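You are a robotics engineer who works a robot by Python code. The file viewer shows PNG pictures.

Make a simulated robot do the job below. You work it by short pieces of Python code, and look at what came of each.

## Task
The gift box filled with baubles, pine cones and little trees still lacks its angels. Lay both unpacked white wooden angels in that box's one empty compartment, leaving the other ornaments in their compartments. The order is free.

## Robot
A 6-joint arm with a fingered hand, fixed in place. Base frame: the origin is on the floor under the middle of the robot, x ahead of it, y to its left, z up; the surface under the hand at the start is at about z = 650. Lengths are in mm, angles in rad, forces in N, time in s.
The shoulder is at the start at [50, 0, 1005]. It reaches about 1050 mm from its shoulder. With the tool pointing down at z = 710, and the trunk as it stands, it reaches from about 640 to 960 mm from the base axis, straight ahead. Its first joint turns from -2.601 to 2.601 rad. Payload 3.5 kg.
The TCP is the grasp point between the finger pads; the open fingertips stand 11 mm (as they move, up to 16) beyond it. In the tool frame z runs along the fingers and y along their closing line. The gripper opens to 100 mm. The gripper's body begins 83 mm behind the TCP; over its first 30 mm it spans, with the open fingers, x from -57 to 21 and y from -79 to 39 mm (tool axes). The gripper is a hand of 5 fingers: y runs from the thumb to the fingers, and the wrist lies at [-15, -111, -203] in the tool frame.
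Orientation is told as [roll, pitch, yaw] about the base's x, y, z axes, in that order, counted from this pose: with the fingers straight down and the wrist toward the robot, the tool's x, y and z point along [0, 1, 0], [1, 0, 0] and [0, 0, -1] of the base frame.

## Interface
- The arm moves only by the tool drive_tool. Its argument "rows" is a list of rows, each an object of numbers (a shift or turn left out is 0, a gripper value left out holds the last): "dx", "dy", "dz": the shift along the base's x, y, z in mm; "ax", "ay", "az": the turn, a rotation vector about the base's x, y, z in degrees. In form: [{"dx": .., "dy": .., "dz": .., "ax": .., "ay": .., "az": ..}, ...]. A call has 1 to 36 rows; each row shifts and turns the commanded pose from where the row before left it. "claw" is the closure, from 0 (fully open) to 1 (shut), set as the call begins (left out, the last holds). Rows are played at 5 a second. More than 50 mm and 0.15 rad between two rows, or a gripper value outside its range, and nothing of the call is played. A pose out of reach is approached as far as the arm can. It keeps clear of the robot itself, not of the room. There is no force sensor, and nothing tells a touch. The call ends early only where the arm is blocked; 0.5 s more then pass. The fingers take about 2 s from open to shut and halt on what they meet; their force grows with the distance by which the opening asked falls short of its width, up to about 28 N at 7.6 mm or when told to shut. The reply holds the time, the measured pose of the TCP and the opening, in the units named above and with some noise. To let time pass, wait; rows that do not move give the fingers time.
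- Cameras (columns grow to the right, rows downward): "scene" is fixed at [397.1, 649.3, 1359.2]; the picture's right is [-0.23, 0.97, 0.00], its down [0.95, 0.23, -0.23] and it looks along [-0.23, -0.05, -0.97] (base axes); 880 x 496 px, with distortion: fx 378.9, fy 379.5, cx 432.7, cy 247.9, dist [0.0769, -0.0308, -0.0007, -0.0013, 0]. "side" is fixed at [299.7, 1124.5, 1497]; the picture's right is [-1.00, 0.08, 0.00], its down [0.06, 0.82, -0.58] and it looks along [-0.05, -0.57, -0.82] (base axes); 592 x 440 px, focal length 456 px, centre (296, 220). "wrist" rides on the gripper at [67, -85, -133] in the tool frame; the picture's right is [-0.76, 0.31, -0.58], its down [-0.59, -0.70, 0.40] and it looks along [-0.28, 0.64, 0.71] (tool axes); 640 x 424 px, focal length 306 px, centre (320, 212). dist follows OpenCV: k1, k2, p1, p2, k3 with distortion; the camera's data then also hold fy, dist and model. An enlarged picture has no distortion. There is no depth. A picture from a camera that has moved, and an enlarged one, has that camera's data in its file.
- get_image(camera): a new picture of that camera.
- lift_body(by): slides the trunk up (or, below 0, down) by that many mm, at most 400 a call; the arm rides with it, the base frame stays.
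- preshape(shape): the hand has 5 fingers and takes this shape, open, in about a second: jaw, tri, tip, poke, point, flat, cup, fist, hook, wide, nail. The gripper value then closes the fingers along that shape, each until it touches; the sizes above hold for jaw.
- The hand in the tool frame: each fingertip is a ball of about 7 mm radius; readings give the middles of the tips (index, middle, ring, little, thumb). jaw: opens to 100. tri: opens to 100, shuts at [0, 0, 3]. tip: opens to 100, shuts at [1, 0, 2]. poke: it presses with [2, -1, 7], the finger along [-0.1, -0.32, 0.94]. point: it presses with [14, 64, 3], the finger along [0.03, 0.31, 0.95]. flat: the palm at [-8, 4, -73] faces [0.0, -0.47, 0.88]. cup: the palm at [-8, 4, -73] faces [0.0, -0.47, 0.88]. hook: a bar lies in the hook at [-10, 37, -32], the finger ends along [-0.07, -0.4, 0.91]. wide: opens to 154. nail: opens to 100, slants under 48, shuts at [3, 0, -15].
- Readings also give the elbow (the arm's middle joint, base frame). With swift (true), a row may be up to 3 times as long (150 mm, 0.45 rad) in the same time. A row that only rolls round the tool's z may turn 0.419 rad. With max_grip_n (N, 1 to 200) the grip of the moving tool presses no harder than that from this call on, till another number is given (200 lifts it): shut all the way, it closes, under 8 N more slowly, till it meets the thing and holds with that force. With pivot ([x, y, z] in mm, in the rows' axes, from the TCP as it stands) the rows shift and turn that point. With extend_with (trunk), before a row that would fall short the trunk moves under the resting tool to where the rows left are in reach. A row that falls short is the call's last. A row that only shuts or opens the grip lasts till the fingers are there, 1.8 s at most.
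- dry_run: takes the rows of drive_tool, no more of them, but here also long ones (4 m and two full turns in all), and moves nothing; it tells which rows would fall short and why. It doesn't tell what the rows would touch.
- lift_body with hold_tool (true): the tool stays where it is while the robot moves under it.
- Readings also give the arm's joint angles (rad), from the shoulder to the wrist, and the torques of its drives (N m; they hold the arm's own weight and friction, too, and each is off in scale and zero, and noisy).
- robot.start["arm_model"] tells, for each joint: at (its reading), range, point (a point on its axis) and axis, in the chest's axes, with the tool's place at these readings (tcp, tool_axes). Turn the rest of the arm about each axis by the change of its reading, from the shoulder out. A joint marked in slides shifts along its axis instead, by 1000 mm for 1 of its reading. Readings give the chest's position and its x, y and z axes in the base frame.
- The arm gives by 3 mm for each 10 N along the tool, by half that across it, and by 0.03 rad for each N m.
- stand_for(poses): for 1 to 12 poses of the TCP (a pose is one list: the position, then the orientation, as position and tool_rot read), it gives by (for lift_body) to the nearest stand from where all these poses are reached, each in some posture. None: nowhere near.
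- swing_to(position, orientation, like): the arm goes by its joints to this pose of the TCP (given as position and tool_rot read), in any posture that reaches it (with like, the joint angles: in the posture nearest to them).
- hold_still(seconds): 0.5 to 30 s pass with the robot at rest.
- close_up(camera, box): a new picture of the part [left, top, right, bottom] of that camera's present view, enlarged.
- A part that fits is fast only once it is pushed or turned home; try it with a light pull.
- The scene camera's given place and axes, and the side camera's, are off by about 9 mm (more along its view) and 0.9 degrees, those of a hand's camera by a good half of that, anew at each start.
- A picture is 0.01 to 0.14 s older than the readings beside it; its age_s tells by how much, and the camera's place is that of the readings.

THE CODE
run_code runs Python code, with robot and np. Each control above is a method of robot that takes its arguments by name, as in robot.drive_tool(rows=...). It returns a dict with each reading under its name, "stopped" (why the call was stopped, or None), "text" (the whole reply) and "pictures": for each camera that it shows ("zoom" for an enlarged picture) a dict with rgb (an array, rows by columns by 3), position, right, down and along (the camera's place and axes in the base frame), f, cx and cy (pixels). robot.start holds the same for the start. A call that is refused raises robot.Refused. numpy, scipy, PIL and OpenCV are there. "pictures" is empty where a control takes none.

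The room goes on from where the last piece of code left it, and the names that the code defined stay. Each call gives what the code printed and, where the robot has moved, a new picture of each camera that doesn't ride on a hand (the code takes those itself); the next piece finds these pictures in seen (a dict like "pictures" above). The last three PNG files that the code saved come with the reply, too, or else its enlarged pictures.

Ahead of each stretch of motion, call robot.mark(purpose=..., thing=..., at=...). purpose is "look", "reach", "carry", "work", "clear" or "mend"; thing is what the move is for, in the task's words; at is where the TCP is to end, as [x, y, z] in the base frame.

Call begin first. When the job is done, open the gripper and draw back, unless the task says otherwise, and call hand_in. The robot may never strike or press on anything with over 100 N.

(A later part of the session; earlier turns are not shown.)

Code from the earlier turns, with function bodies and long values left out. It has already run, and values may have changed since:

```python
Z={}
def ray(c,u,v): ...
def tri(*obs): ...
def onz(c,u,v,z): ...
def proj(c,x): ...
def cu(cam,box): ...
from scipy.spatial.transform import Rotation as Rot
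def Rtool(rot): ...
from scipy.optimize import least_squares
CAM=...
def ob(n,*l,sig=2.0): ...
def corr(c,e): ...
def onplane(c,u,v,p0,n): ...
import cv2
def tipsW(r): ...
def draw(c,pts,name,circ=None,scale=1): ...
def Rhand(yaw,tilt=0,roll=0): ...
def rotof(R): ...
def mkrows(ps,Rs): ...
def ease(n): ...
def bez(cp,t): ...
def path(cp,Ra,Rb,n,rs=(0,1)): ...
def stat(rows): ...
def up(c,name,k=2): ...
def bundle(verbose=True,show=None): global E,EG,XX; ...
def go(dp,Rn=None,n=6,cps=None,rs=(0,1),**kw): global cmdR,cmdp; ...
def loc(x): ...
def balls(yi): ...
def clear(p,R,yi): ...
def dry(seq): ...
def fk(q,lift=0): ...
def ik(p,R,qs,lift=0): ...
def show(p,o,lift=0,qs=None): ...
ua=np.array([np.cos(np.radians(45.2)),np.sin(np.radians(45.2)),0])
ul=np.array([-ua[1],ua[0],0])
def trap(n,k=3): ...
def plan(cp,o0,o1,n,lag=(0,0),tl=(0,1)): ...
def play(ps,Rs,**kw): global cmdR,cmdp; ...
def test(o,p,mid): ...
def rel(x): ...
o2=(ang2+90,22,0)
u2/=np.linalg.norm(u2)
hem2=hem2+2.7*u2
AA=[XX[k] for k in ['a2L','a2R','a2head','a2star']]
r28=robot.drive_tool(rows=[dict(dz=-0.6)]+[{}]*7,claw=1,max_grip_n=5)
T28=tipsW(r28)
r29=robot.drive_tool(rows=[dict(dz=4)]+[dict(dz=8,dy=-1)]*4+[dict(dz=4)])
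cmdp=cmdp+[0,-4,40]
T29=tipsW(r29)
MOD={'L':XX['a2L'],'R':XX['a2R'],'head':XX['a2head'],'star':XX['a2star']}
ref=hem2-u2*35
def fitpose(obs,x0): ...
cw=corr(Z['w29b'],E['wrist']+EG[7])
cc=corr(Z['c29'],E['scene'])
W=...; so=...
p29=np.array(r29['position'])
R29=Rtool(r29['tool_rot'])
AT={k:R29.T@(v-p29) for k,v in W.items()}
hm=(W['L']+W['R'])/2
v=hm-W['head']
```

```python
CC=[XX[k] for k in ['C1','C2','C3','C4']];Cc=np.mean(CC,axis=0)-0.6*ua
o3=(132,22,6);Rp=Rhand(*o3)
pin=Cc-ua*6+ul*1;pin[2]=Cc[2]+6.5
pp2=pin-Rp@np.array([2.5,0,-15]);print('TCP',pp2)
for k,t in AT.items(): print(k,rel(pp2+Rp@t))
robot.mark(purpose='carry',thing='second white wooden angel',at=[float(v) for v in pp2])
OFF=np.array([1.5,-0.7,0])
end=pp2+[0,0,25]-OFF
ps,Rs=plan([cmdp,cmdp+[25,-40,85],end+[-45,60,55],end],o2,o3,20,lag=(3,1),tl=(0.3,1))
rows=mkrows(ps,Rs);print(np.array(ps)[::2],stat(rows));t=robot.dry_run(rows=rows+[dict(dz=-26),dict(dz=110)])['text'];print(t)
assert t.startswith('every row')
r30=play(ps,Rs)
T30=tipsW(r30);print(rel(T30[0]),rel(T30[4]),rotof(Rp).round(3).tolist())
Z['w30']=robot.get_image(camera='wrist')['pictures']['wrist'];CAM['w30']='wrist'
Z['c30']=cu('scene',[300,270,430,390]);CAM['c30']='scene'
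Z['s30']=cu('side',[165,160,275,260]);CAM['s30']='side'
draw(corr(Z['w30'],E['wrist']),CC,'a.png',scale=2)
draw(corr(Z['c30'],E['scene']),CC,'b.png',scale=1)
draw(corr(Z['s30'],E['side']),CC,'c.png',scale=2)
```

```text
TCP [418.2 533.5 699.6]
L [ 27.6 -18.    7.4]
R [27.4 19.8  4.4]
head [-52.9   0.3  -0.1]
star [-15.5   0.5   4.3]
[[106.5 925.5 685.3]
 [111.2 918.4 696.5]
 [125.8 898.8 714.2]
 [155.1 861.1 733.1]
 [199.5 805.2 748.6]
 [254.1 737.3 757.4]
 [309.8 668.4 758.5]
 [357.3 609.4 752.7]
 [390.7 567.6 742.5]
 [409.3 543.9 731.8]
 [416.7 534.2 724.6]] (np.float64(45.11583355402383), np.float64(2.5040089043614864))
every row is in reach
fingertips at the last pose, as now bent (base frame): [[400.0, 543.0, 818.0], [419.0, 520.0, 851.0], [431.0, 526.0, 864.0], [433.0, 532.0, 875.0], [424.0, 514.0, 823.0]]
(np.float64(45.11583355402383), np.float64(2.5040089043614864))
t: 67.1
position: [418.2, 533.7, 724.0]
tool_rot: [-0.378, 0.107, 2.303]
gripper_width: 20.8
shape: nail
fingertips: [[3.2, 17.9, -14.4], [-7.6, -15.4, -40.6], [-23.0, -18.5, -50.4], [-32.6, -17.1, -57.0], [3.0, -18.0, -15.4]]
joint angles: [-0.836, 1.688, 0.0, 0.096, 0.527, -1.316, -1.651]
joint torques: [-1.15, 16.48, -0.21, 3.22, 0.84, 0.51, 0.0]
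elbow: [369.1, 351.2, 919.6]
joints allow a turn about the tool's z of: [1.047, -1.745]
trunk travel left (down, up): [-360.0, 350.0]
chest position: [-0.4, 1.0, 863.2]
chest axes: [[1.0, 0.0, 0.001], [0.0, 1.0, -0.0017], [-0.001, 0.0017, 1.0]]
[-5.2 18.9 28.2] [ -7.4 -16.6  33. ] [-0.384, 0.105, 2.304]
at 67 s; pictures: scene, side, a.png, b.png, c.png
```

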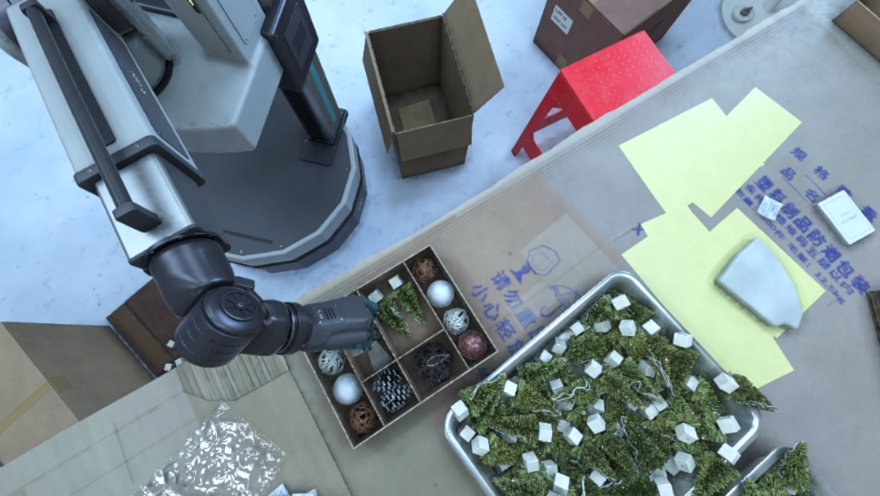

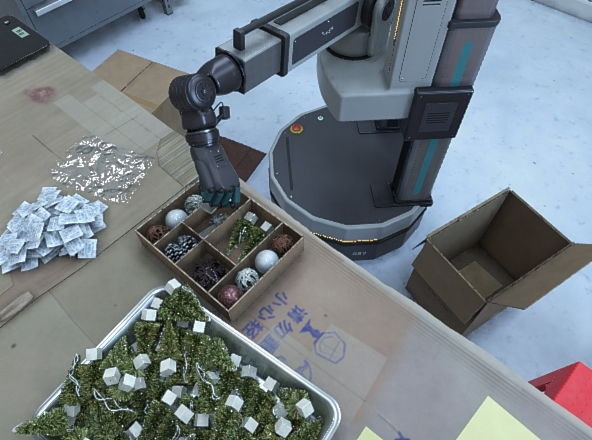

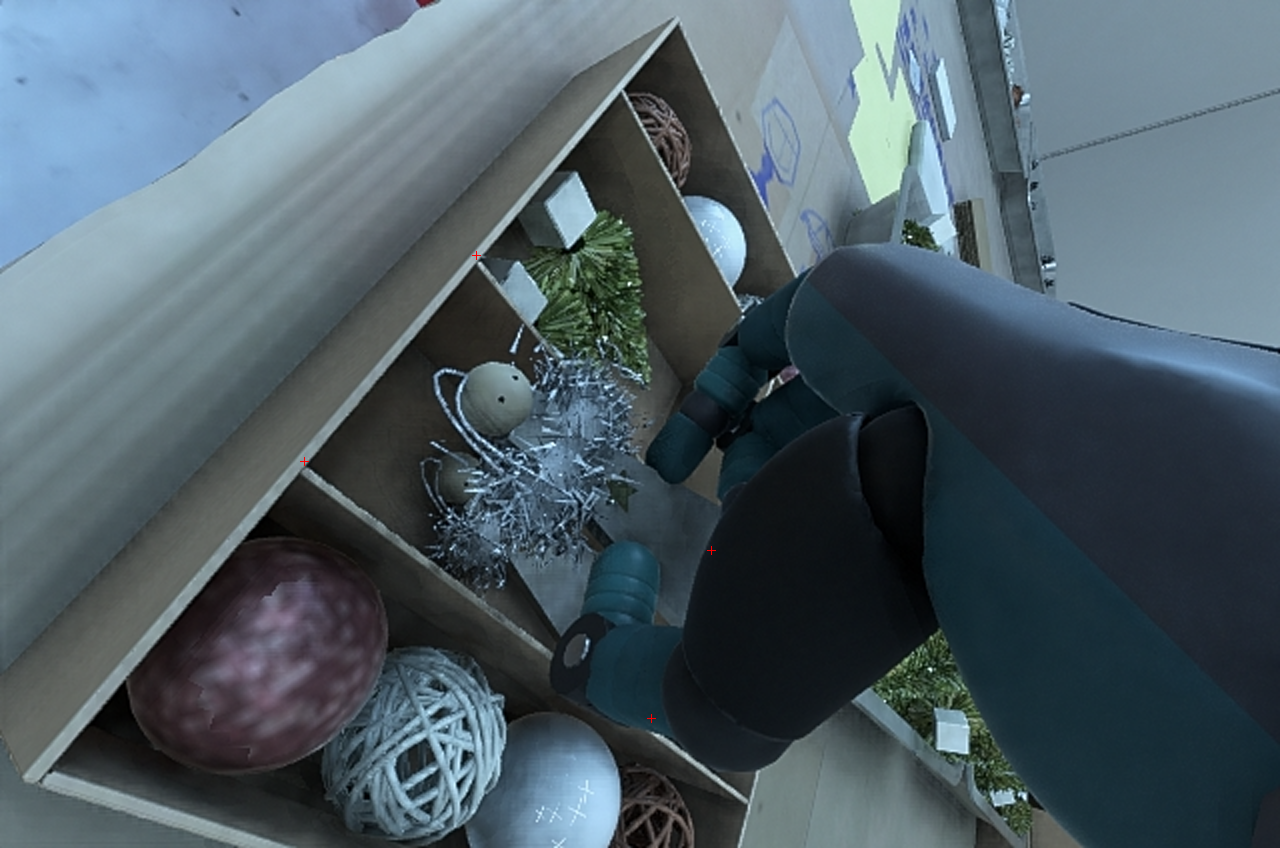

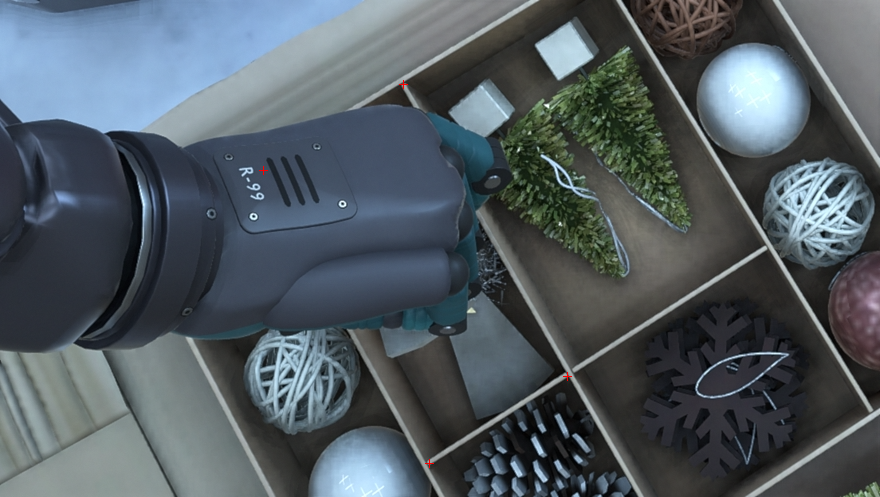

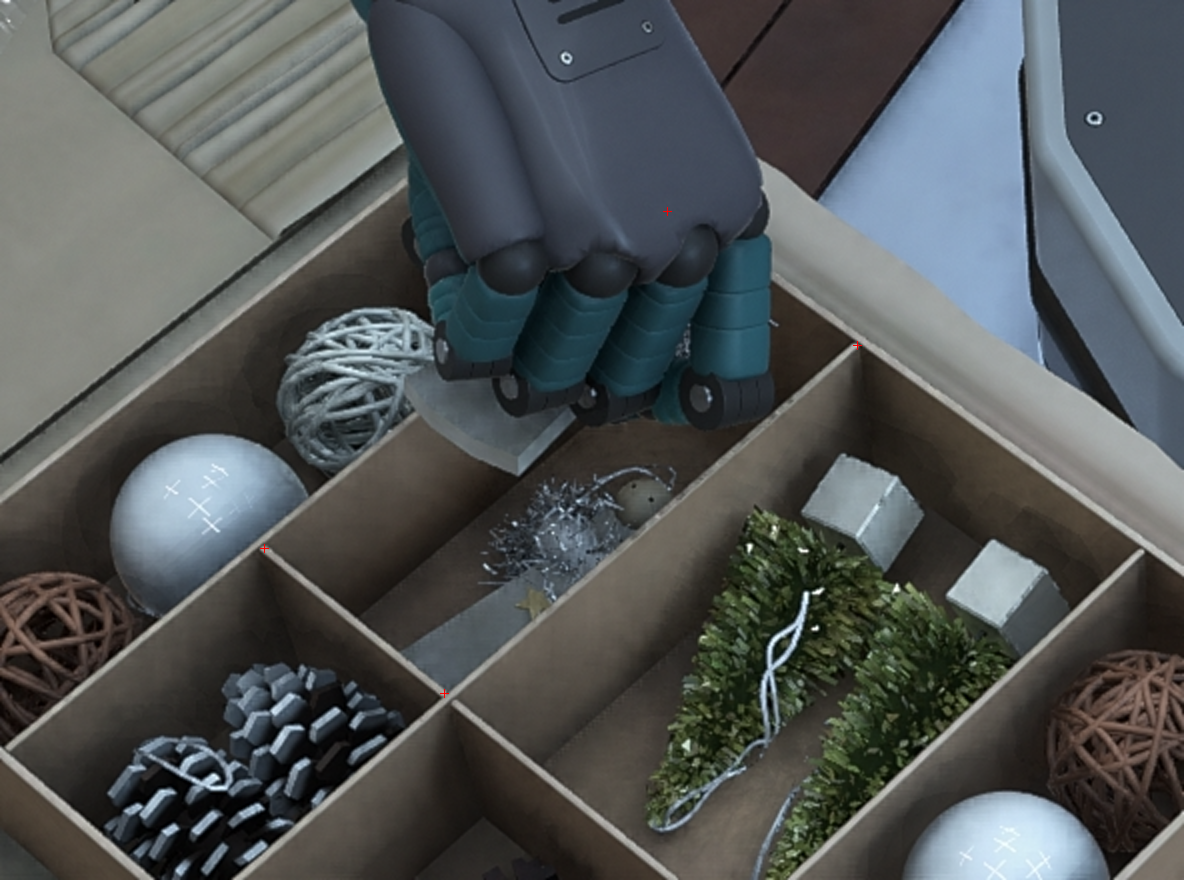

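```python
p30=np.array(r30['position']);R30=Rtool(r30['tool_rot']);cw=corr(Z['w30'],E['wrist'])
hp=p30+R30@AT['head'];print('head pred px',proj(cw,hp)*2,'seen 497,399',rel(hp))
x,e=tri((corr(Z['c30'],E['scene']),388,353),(corr(Z['s30'],E['side']),404/2,383/2));print('hem L',rel(x),e)
assert np.linalg.norm(proj(cw,hp)*2-[497,399])<20
r31=go(-1.7*ul+[0,0,-24],n=5)
robot.mark(purpose='clear',thing='second white wooden angel',at=[float(v) for v in r31['position']])
r32=robot.drive_tool(rows=[{}],claw=0.60);print(r32['text'])
Z['w32']=robot.get_image(camera='wrist')['pictures']['wrist'];CAM['w32']='wrist'
Z['c32']=cu('scene',[300,270,430,390]);CAM['c32']='scene'
Z['s32']=cu('side',[165,160,275,260]);CAM['s32']='side'
draw(corr(Z['w32'],E['wrist']),CC,'a.png',scale=2)
draw(corr(Z['c32'],E['scene']),CC,'b.png',scale=1)
draw(corr(Z['s32'],E['side']),CC,'c.png',scale=2)
```

```text
head pred px [514.1 376.3] seen 497,399 [-52.7   0.6  24.6]
hem L [ 26.4 -19.   33.9] [0.8, 0.8]
Traceback (most recent call last):
  File "code63", line 5, in <module>
    assert np.linalg.norm(proj(cw,hp)*2-[497,399])<20
           ^^^^^^^^^^^^^^^^^^^^^^^^^^^^^^^^^^^^^^^^^^
AssertionError
at 67 s; pictures: none, as the robot has not moved
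```

```python
Z['w30a']=cu('wrist',[200,160,380,340]);cwa=corr(Z['w30a'],E['wrist'])
c30=corr(Z['c30'],E['scene']);s30=corr(Z['s30'],E['side'])
obs=[('head',cw,(497/2,399/2)),('star',cw,(619/2,489/2)),('L',c30,(388,353)),('L',s30,(404/2,383/2)),('R',s30,(518/2,455/2))]
def f(x):
    M=Rot.from_rotvec(x[3:]).as_matrix();r=[]
    for k,c,uv in obs: r+=list((proj(c,x[:3]+M@(MOD[k]-ref))-uv)*(2 if c is cw else 1))
    return np.array(r)
so=least_squares(f,np.r_[413,530,735,0,0,0.6]);M=Rot.from_rotvec(so.x[3:]).as_matrix();print(so.fun.round(1))
W={k:so.x[:3]+M@(MOD[k]-ref) for k in MOD}
for k in W: print(k,rel(W[k]))
draw(cwa,[W['head'],W['star']],'a.png',7.8,scale=2)
```

```text
[-1.3 -2.7  0.9  2.2  0.8  4.5 -0.2 -0.7  3.7  0.1]
L [ 27.4 -18.8  35.4]
R [24.  19.  36.3]
head [-53.9  -6.4  25.1]
star [-17.   -3.7  31.7]
at 67 s; pictures: a.png
```

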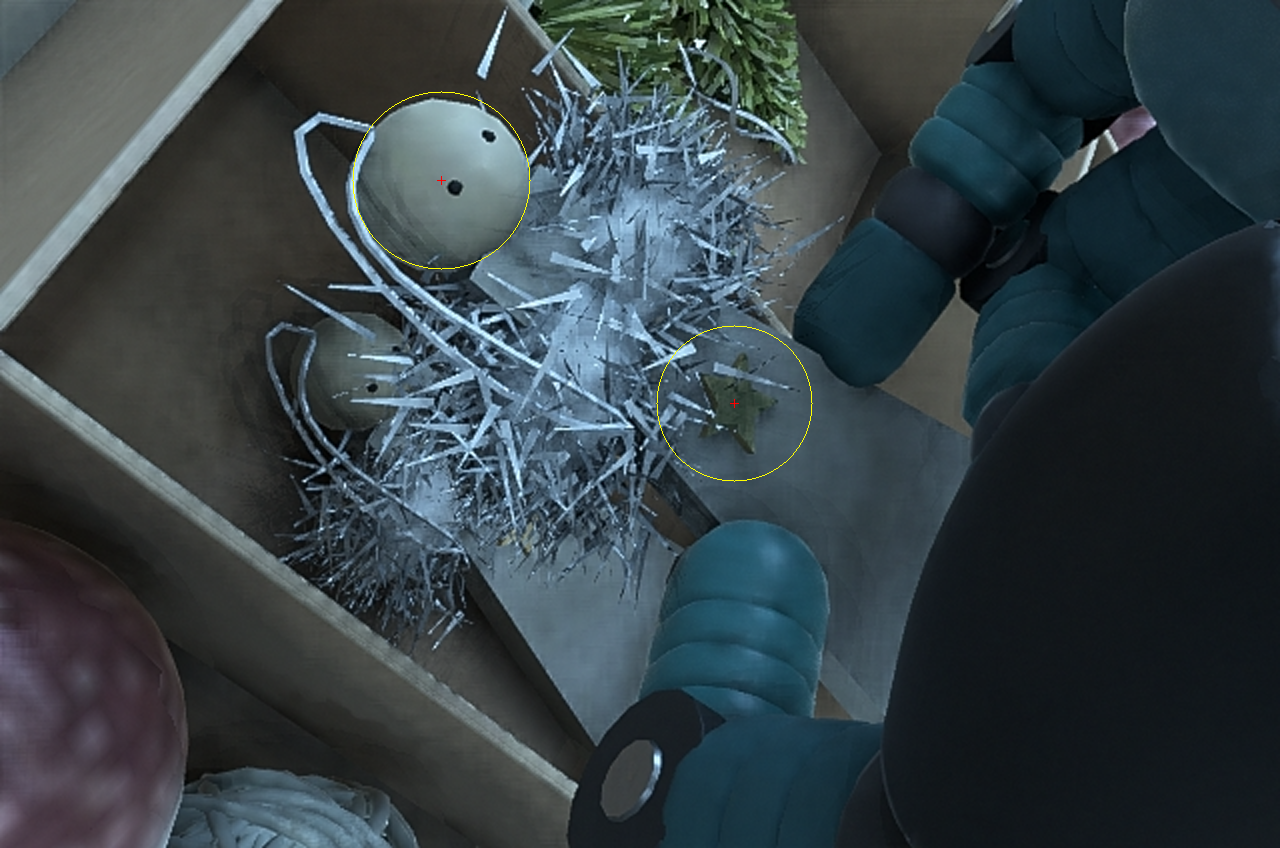

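```python
r31=go(-1.2*ul+1.0*ua+[0,0,-24],Rhand(129,22,6),n=5,rs=(0,0.7))
robot.mark(purpose='clear',thing='second white wooden angel',at=[float(v) for v in r31['position']])
r32=robot.drive_tool(rows=[{}],claw=0.60);print(r32['text'])
Z['w32']=robot.get_image(camera='wrist')['pictures']['wrist'];CAM['w32']='wrist'
Z['c32']=cu('scene',[300,270,430,390]);CAM['c32']='scene'
Z['s32']=cu('side',[165,160,275,260]);CAM['s32']='side'
draw(corr(Z['w32'],E['wrist']),CC,'a.png',scale=2)
draw(corr(Z['c32'],E['scene']),CC,'b.png',scale=1)
draw(corr(Z['s32'],E['side']),CC,'c.png',scale=2)
```

```text
(np.float64(6.541812054775059), np.float64(1.1657142857142886))
t: 68.4
position: [420.4, 532.9, 700.8]
tool_rot: [-0.38, 0.107, 2.248]
gripper_width: 20.8
shape: nail
fingertips: [[3.2, 17.9, -14.4], [-7.6, -15.4, -40.6], [-23.0, -18.5, -50.4], [-32.6, -17.1, -57.0], [3.0, -18.0, -15.4]]
joint angles: [-0.84, 1.646, 0.0, 0.091, 0.513, -1.25, -1.621]
joint torques: [-1.02, 16.77, -0.31, 0.74, 0.87, 0.54, -0.04]
elbow: [364.7, 350.6, 896.3]
joints allow a turn about the tool's z of: [1.047, -1.745]
trunk travel left (down, up): [-360.0, 350.0]
chest position: [-0.4, 1.1, 863.2]
chest axes: [[1.0, 0.0, 0.001], [0.0, 1.0, -0.0017], [-0.001, 0.0017, 1.0]]
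t: 70.0
position: [420.3, 532.8, 701.1]
tool_rot: [-0.38, 0.107, 2.248]
gripper_width: 40.1
shape: nail
fingertips: [[2.3, 27.4, -14.4], [-8.2, -11.2, -32.5], [-24.1, -16.5, -40.8], [-33.0, -16.0, -49.2], [2.1, -26.5, -14.1]]
joint angles: [-0.84, 1.646, 0.0, 0.091, 0.513, -1.25, -1.621]
joint torques: [-1.02, 16.14, 0.31, 1.87, 0.79, 0.48, -0.06]
elbow: [364.1, 348.8, 896.4]
joints allow a turn about the tool's z of: [1.047, -1.745]
trunk travel left (down, up): [-360.0, 350.0]
chest position: [-0.4, 1.0, 863.2]
chest axes: [[1.0, 0.0, 0.0011], [0.0, 1.0, -0.0017], [-0.0011, 0.0017, 1.0]]
at 70 s; pictures: scene, side, a.png, b.png, c.png
```

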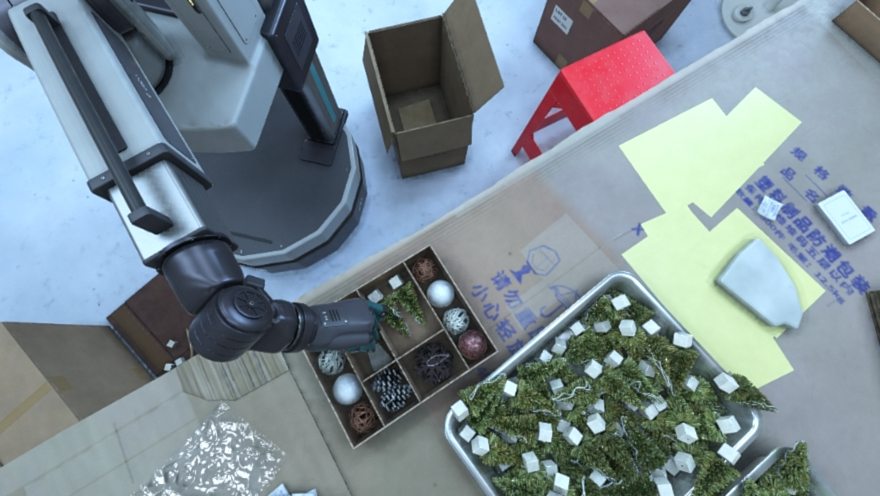

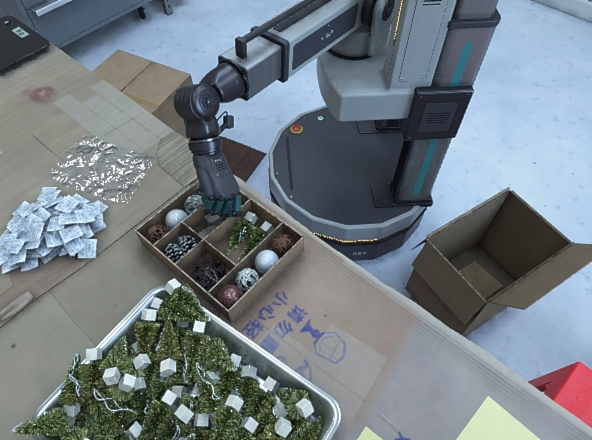

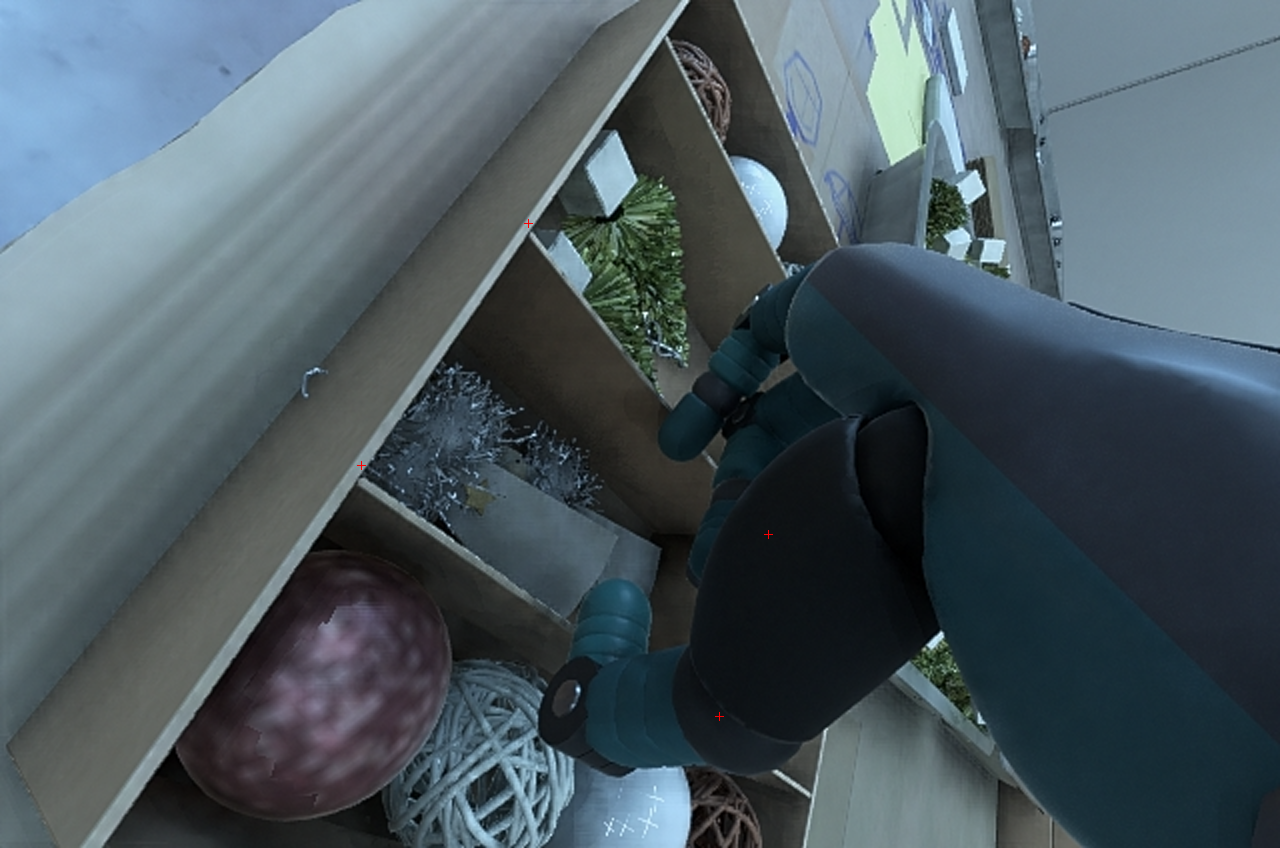

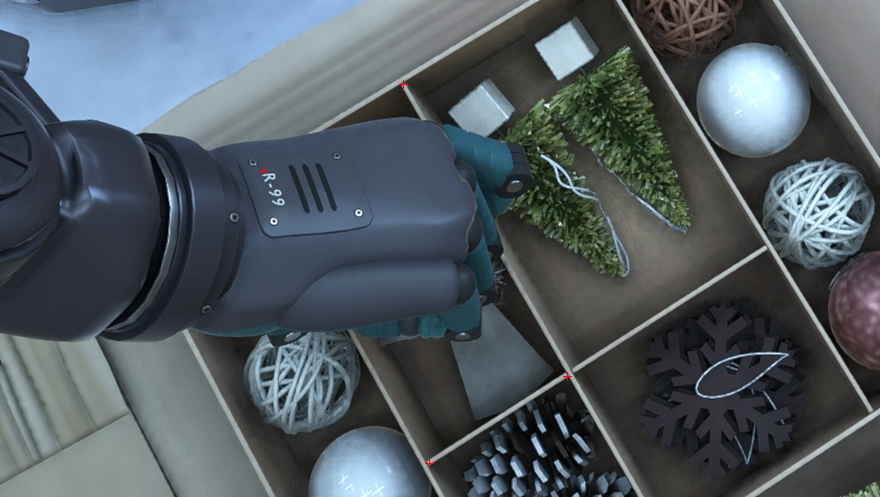

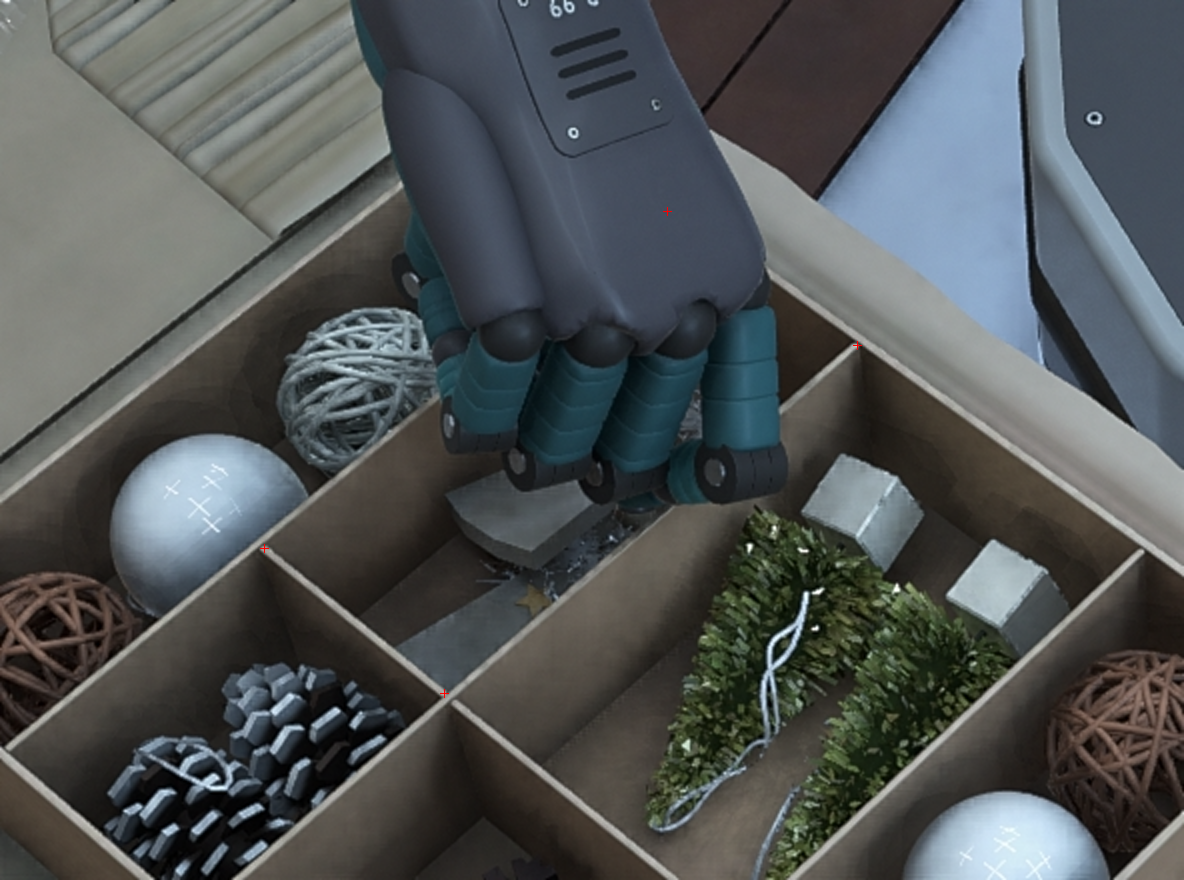

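```python
robot.mark(purpose='clear',thing='second white wooden angel',at=[505,470,830])
r=go([0,0,35],n=3)
ps,Rs=plan([cmdp,cmdp+[5,-5,70],np.array([505.,470,830])],(129,22,6),(115,10,0),9,lag=(1,0),tl=(0.1,1))
t=robot.dry_run(rows=mkrows(ps,Rs))['text'];print(t);assert t.startswith('every row')
r33=play(ps,Rs,claw=0)
Z['cf']=cu('scene',[280,230,520,460]);Z['cf2']=cu('scene',[320,285,410,385]);Z['sf']=cu('side',[175,175,275,250])
draw(Z['cf'],[],'a.png');draw(Z['cf2'],[],'b.png',scale=2);draw(Z['sf'],[],'c.png',scale=2)
```

```text
(np.float64(15.55555555555543), np.float64(0.0))
t: 71.0
position: [420.4, 532.4, 735.8]
tool_rot: [-0.38, 0.107, 2.248]
gripper_width: 40.1
shape: nail
fingertips: [[2.3, 27.4, -14.4], [-8.2, -11.2, -32.5], [-24.1, -16.5, -40.8], [-33.4, -15.1, -49.5], [2.1, -26.5, -14.1]]
joint angles: [-0.84, 1.707, 0.0, 0.094, 0.504, -1.302, -1.59]
joint torques: [-0.15, 15.59, -0.16, 3.24, 0.89, 0.45, -0.22]
elbow: [362.3, 350.0, 930.1]
joints allow a turn about the tool's z of: [1.047, -1.745]
trunk travel left (down, up): [-360.0, 350.0]
chest position: [-0.4, 1.0, 863.2]
chest axes: [[1.0, 0.0, 0.0011], [0.0, 1.0, -0.0017], [-0.0011, 0.0017, 1.0]]
would fall short: row 9 (row 9: the arm would meet the robot's body; short by 11.0 mm and 0.017 rad; the last pose is in reach with the trunk moved by 50.0 mm; with extend_with the robot looks for a place from which the rows are in reach)
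fingertips at the last pose, as now bent (base frame): [[492.0, 492.0, 843.0], [514.0, 460.0, 863.0], [530.0, 461.0, 874.0], [536.0, 466.0, 883.0], [515.0, 443.0, 843.0]]
Traceback (most recent call last):
  File "code66", line 5, in <module>
    t=robot.dry_run(rows=mkrows(ps,Rs))['text'];print(t);assert t.startswith('every row')
                                                                ~~~~~~~~~~~~^^^^^^^^^^^^^
AssertionError
at 71 s; pictures: scene, side
```

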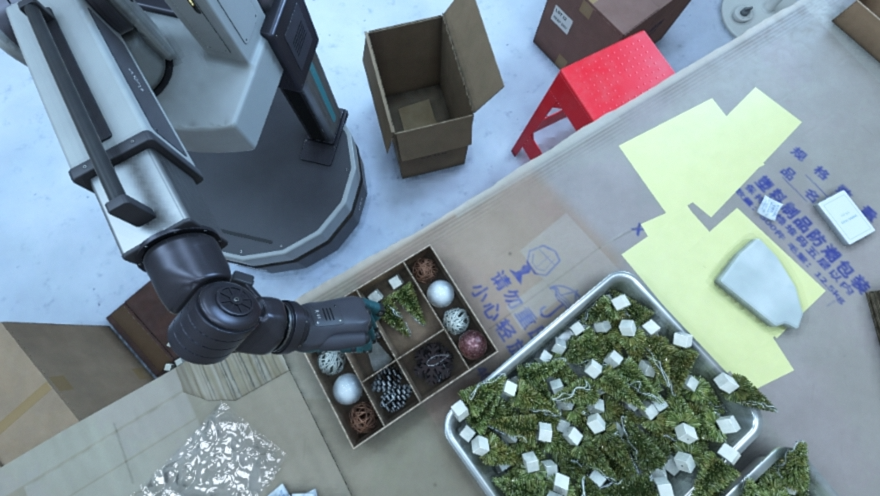

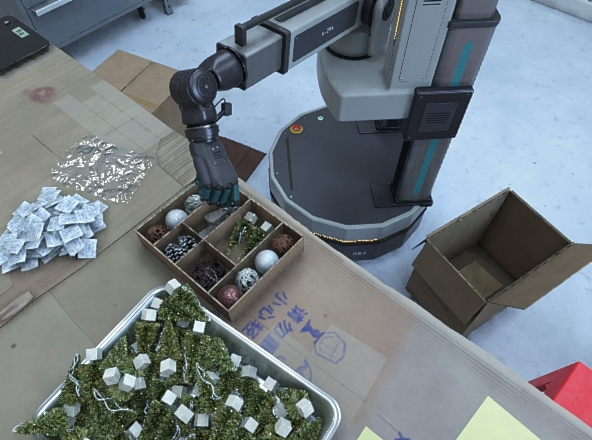

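```python
robot.mark(purpose='clear',thing='second white wooden angel',at=[505,475,815])
ps,Rs=plan([cmdp,cmdp+[5,-5,60],np.array([505.,475,815])],(129,22,6),(110,22,0),9,lag=(1,0),tl=(0.1,1))
t=robot.dry_run(rows=mkrows(ps,Rs))['text'];print(t);assert t.startswith('every row')
r33=play(ps,Rs,claw=0)
Z['cf']=cu('scene',[280,230,520,460]);Z['cf2']=cu('scene',[320,285,410,385]);Z['sf']=cu('side',[175,175,275,250])
draw(Z['cf'],[],'a.png');draw(Z['cf2'],[],'b.png',scale=2);draw(Z['sf'],[],'c.png',scale=2)
```

```text
every row is in reach
fingertips at the last pose, as now bent (base frame): [[492.0, 497.0, 827.0], [507.0, 462.0, 848.0], [520.0, 460.0, 862.0], [524.0, 464.0, 872.0], [510.0, 446.0, 827.0]]
(np.float64(21.648896665900853), np.float64(3.953666424915372))
t: 73.2
position: [507.3, 474.4, 814.5]
tool_rot: [-0.381, 0.003, 1.918]
gripper_width: 99.9
shape: nail
fingertips: [[0.9, 55.3, -0.8], [-8.2, -11.2, -32.5], [-24.1, -16.5, -40.8], [-33.4, -15.1, -49.5], [0.2, -57.8, 2.5]]
joint angles: [-0.67, 1.827, 0.0, 0.099, 0.517, -1.299, -1.379]
joint torques: [-1.47, 16.12, -0.17, 5.72, 0.71, 0.78, -0.02]
elbow: [413.4, 290.2, 986.6]
joints allow a turn about the tool's z of: [3.491, -1.396]
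trunk travel left (down, up): [-360.0, 350.0]
chest position: [-0.3, 0.9, 863.2]
chest axes: [[1.0, 0.0, 0.0009], [0.0, 1.0, -0.0015], [-0.0009, 0.0015, 1.0]]
at 73 s; pictures: scene, side, a.png, b.png, c.png
```

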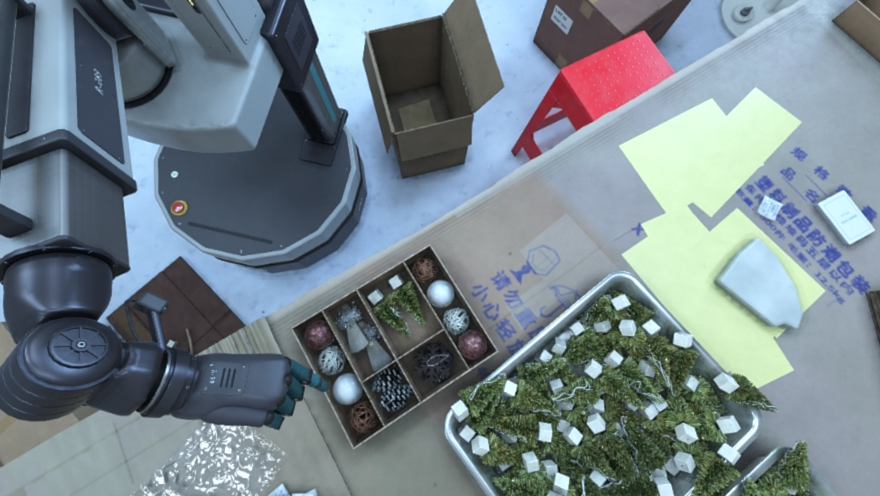

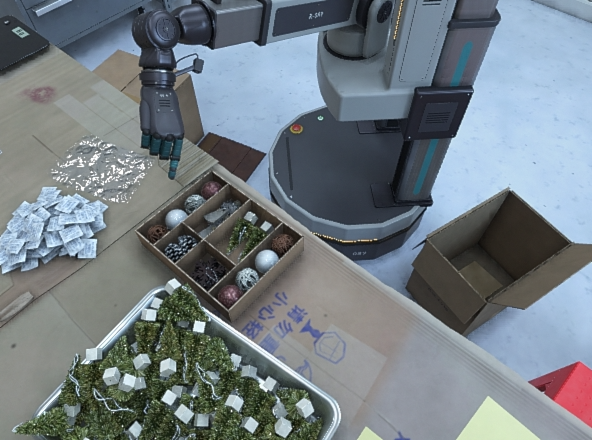

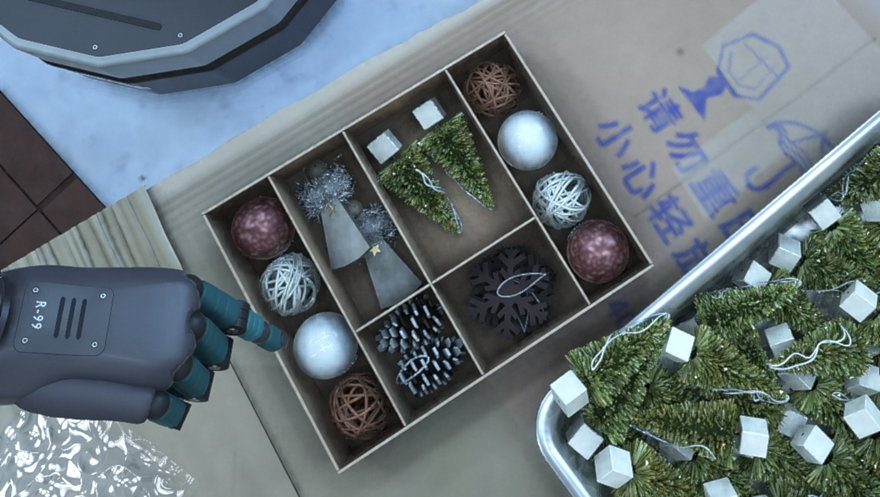

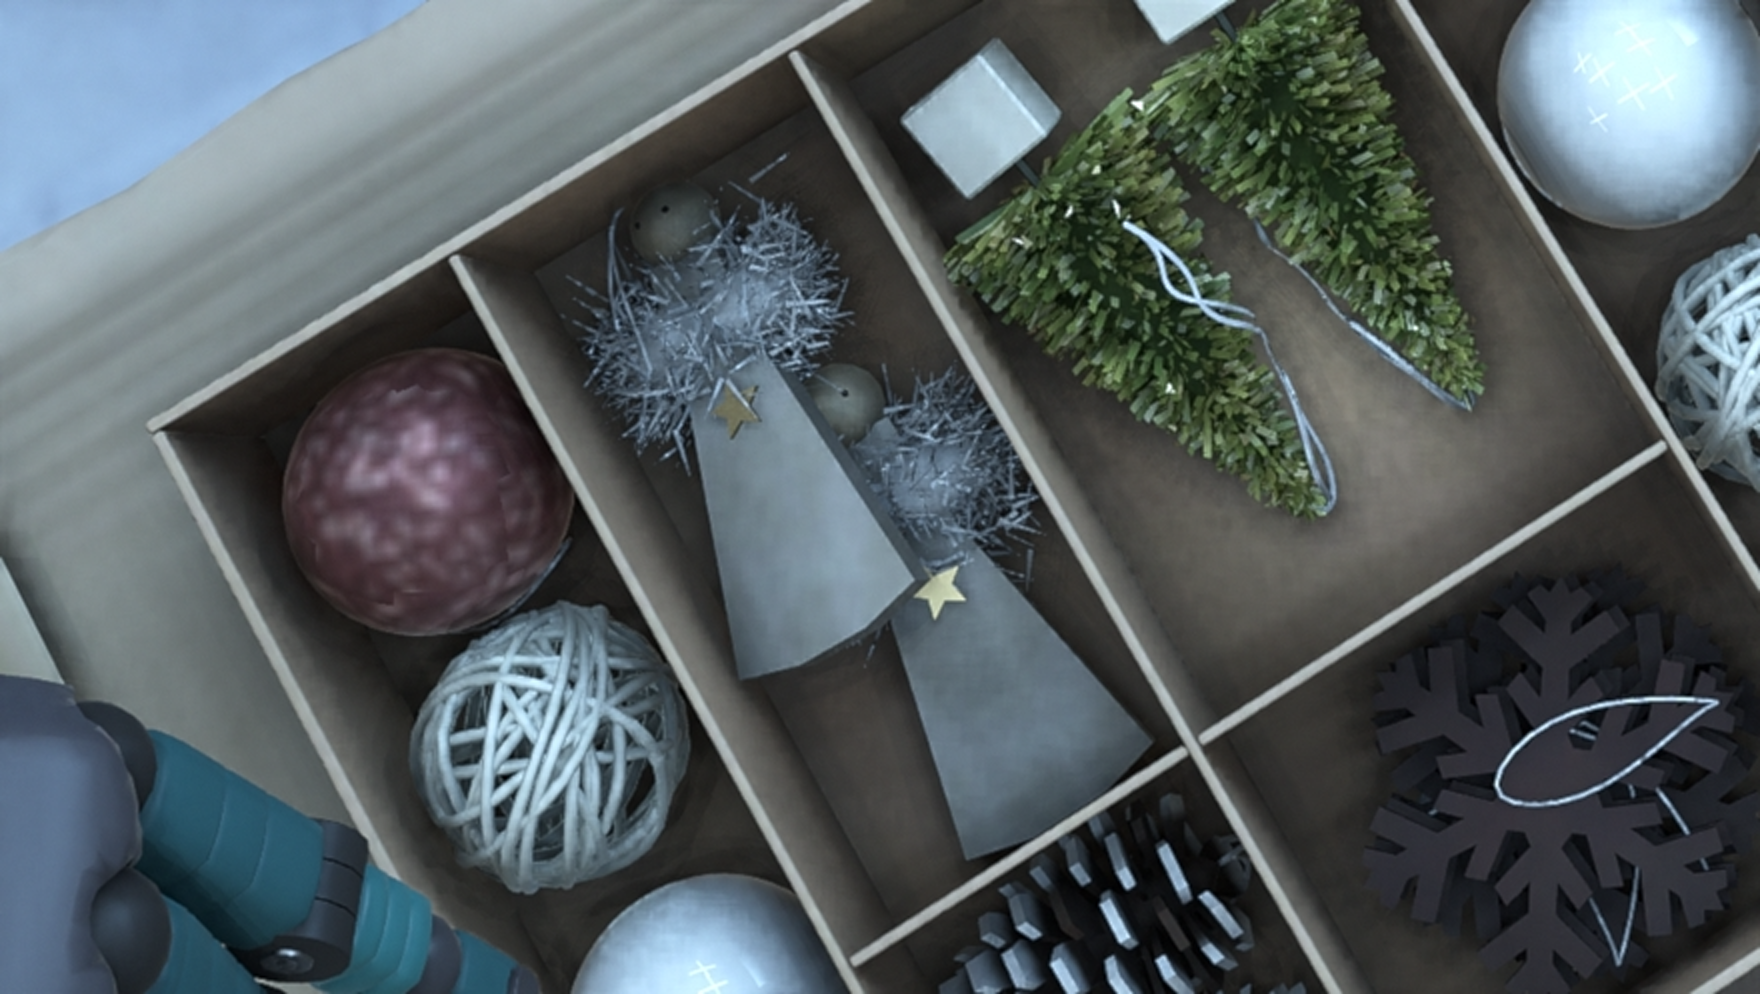

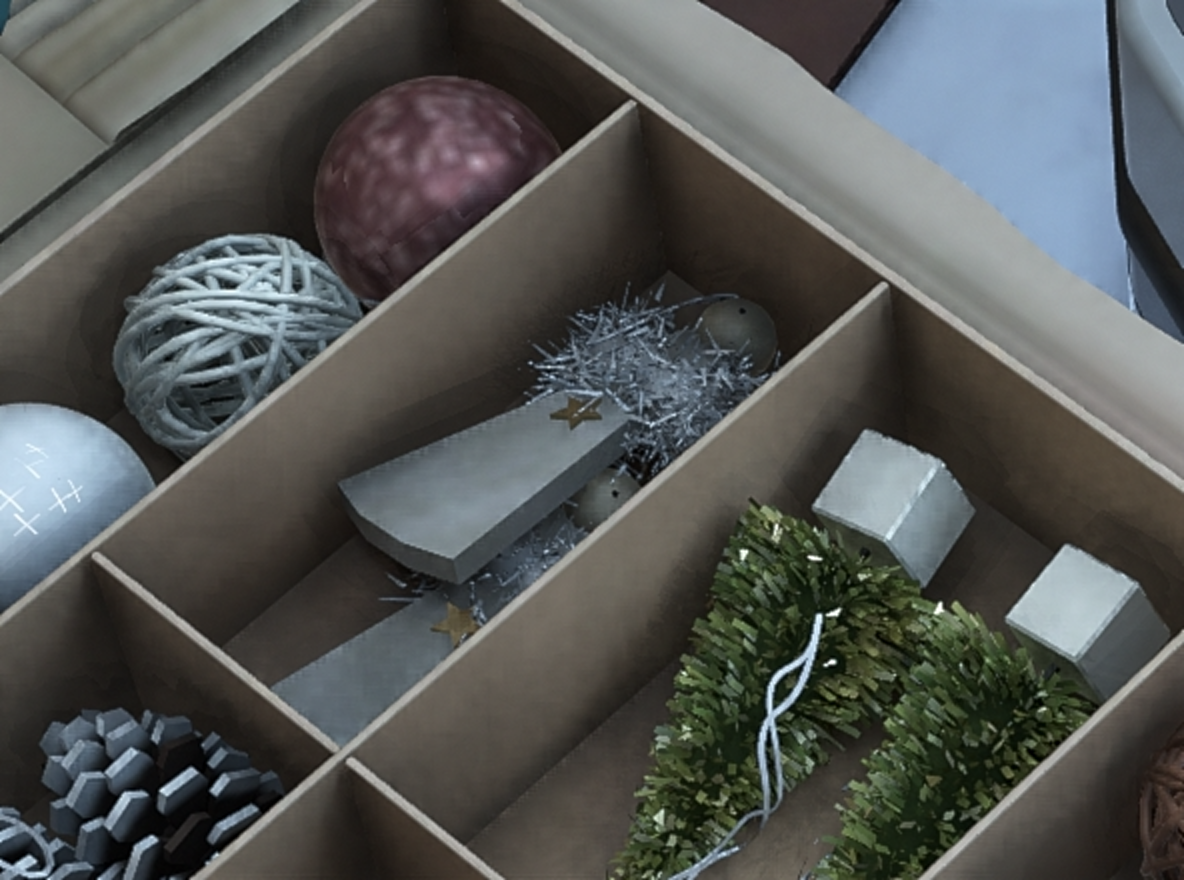

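```python
cc=corr(Z['cf2'],E['scene']);cs=corr(Z['sf'],E['side'])
for n,(a_,b_) in {'hemL':((739,679),(338,485)),'hemR':((913,580),(454,559)),'head':((673,222),(738,334))}.items():
    x,e=tri((cc,a_[0]/2,a_[1]/2),(cs,b_[0]/2,b_[1]/2));print(n,rel(x),e)
g0=cv2.cvtColor(Z['box']['rgb'],cv2.COLOR_RGB2GRAY).astype(np.float32)[20:330,400:670];g1_=cv2.cvtColor(Z['cf']['rgb'],cv2.COLOR_RGB2GRAY).astype(np.float32)[20:330,400:670]
print('box shift px',cv2.phaseCorrelate(g0,g1_))
```

```text
hemL [ 16.4 -32.6 -34.8] [0.2, 0.2]
hemR [ 18.8   3.5 -22.9] [0.0, 0.0]
head [-60.8  -4.5 -41. ] [0.0, 0.0]
box shift px ((-0.010039627164331932, 0.000766291907723371), 0.8720794285668267)
at 73 s; pictures: none, as the robot has not moved
```

Request:
hand_in()

```text
Handed in.
```

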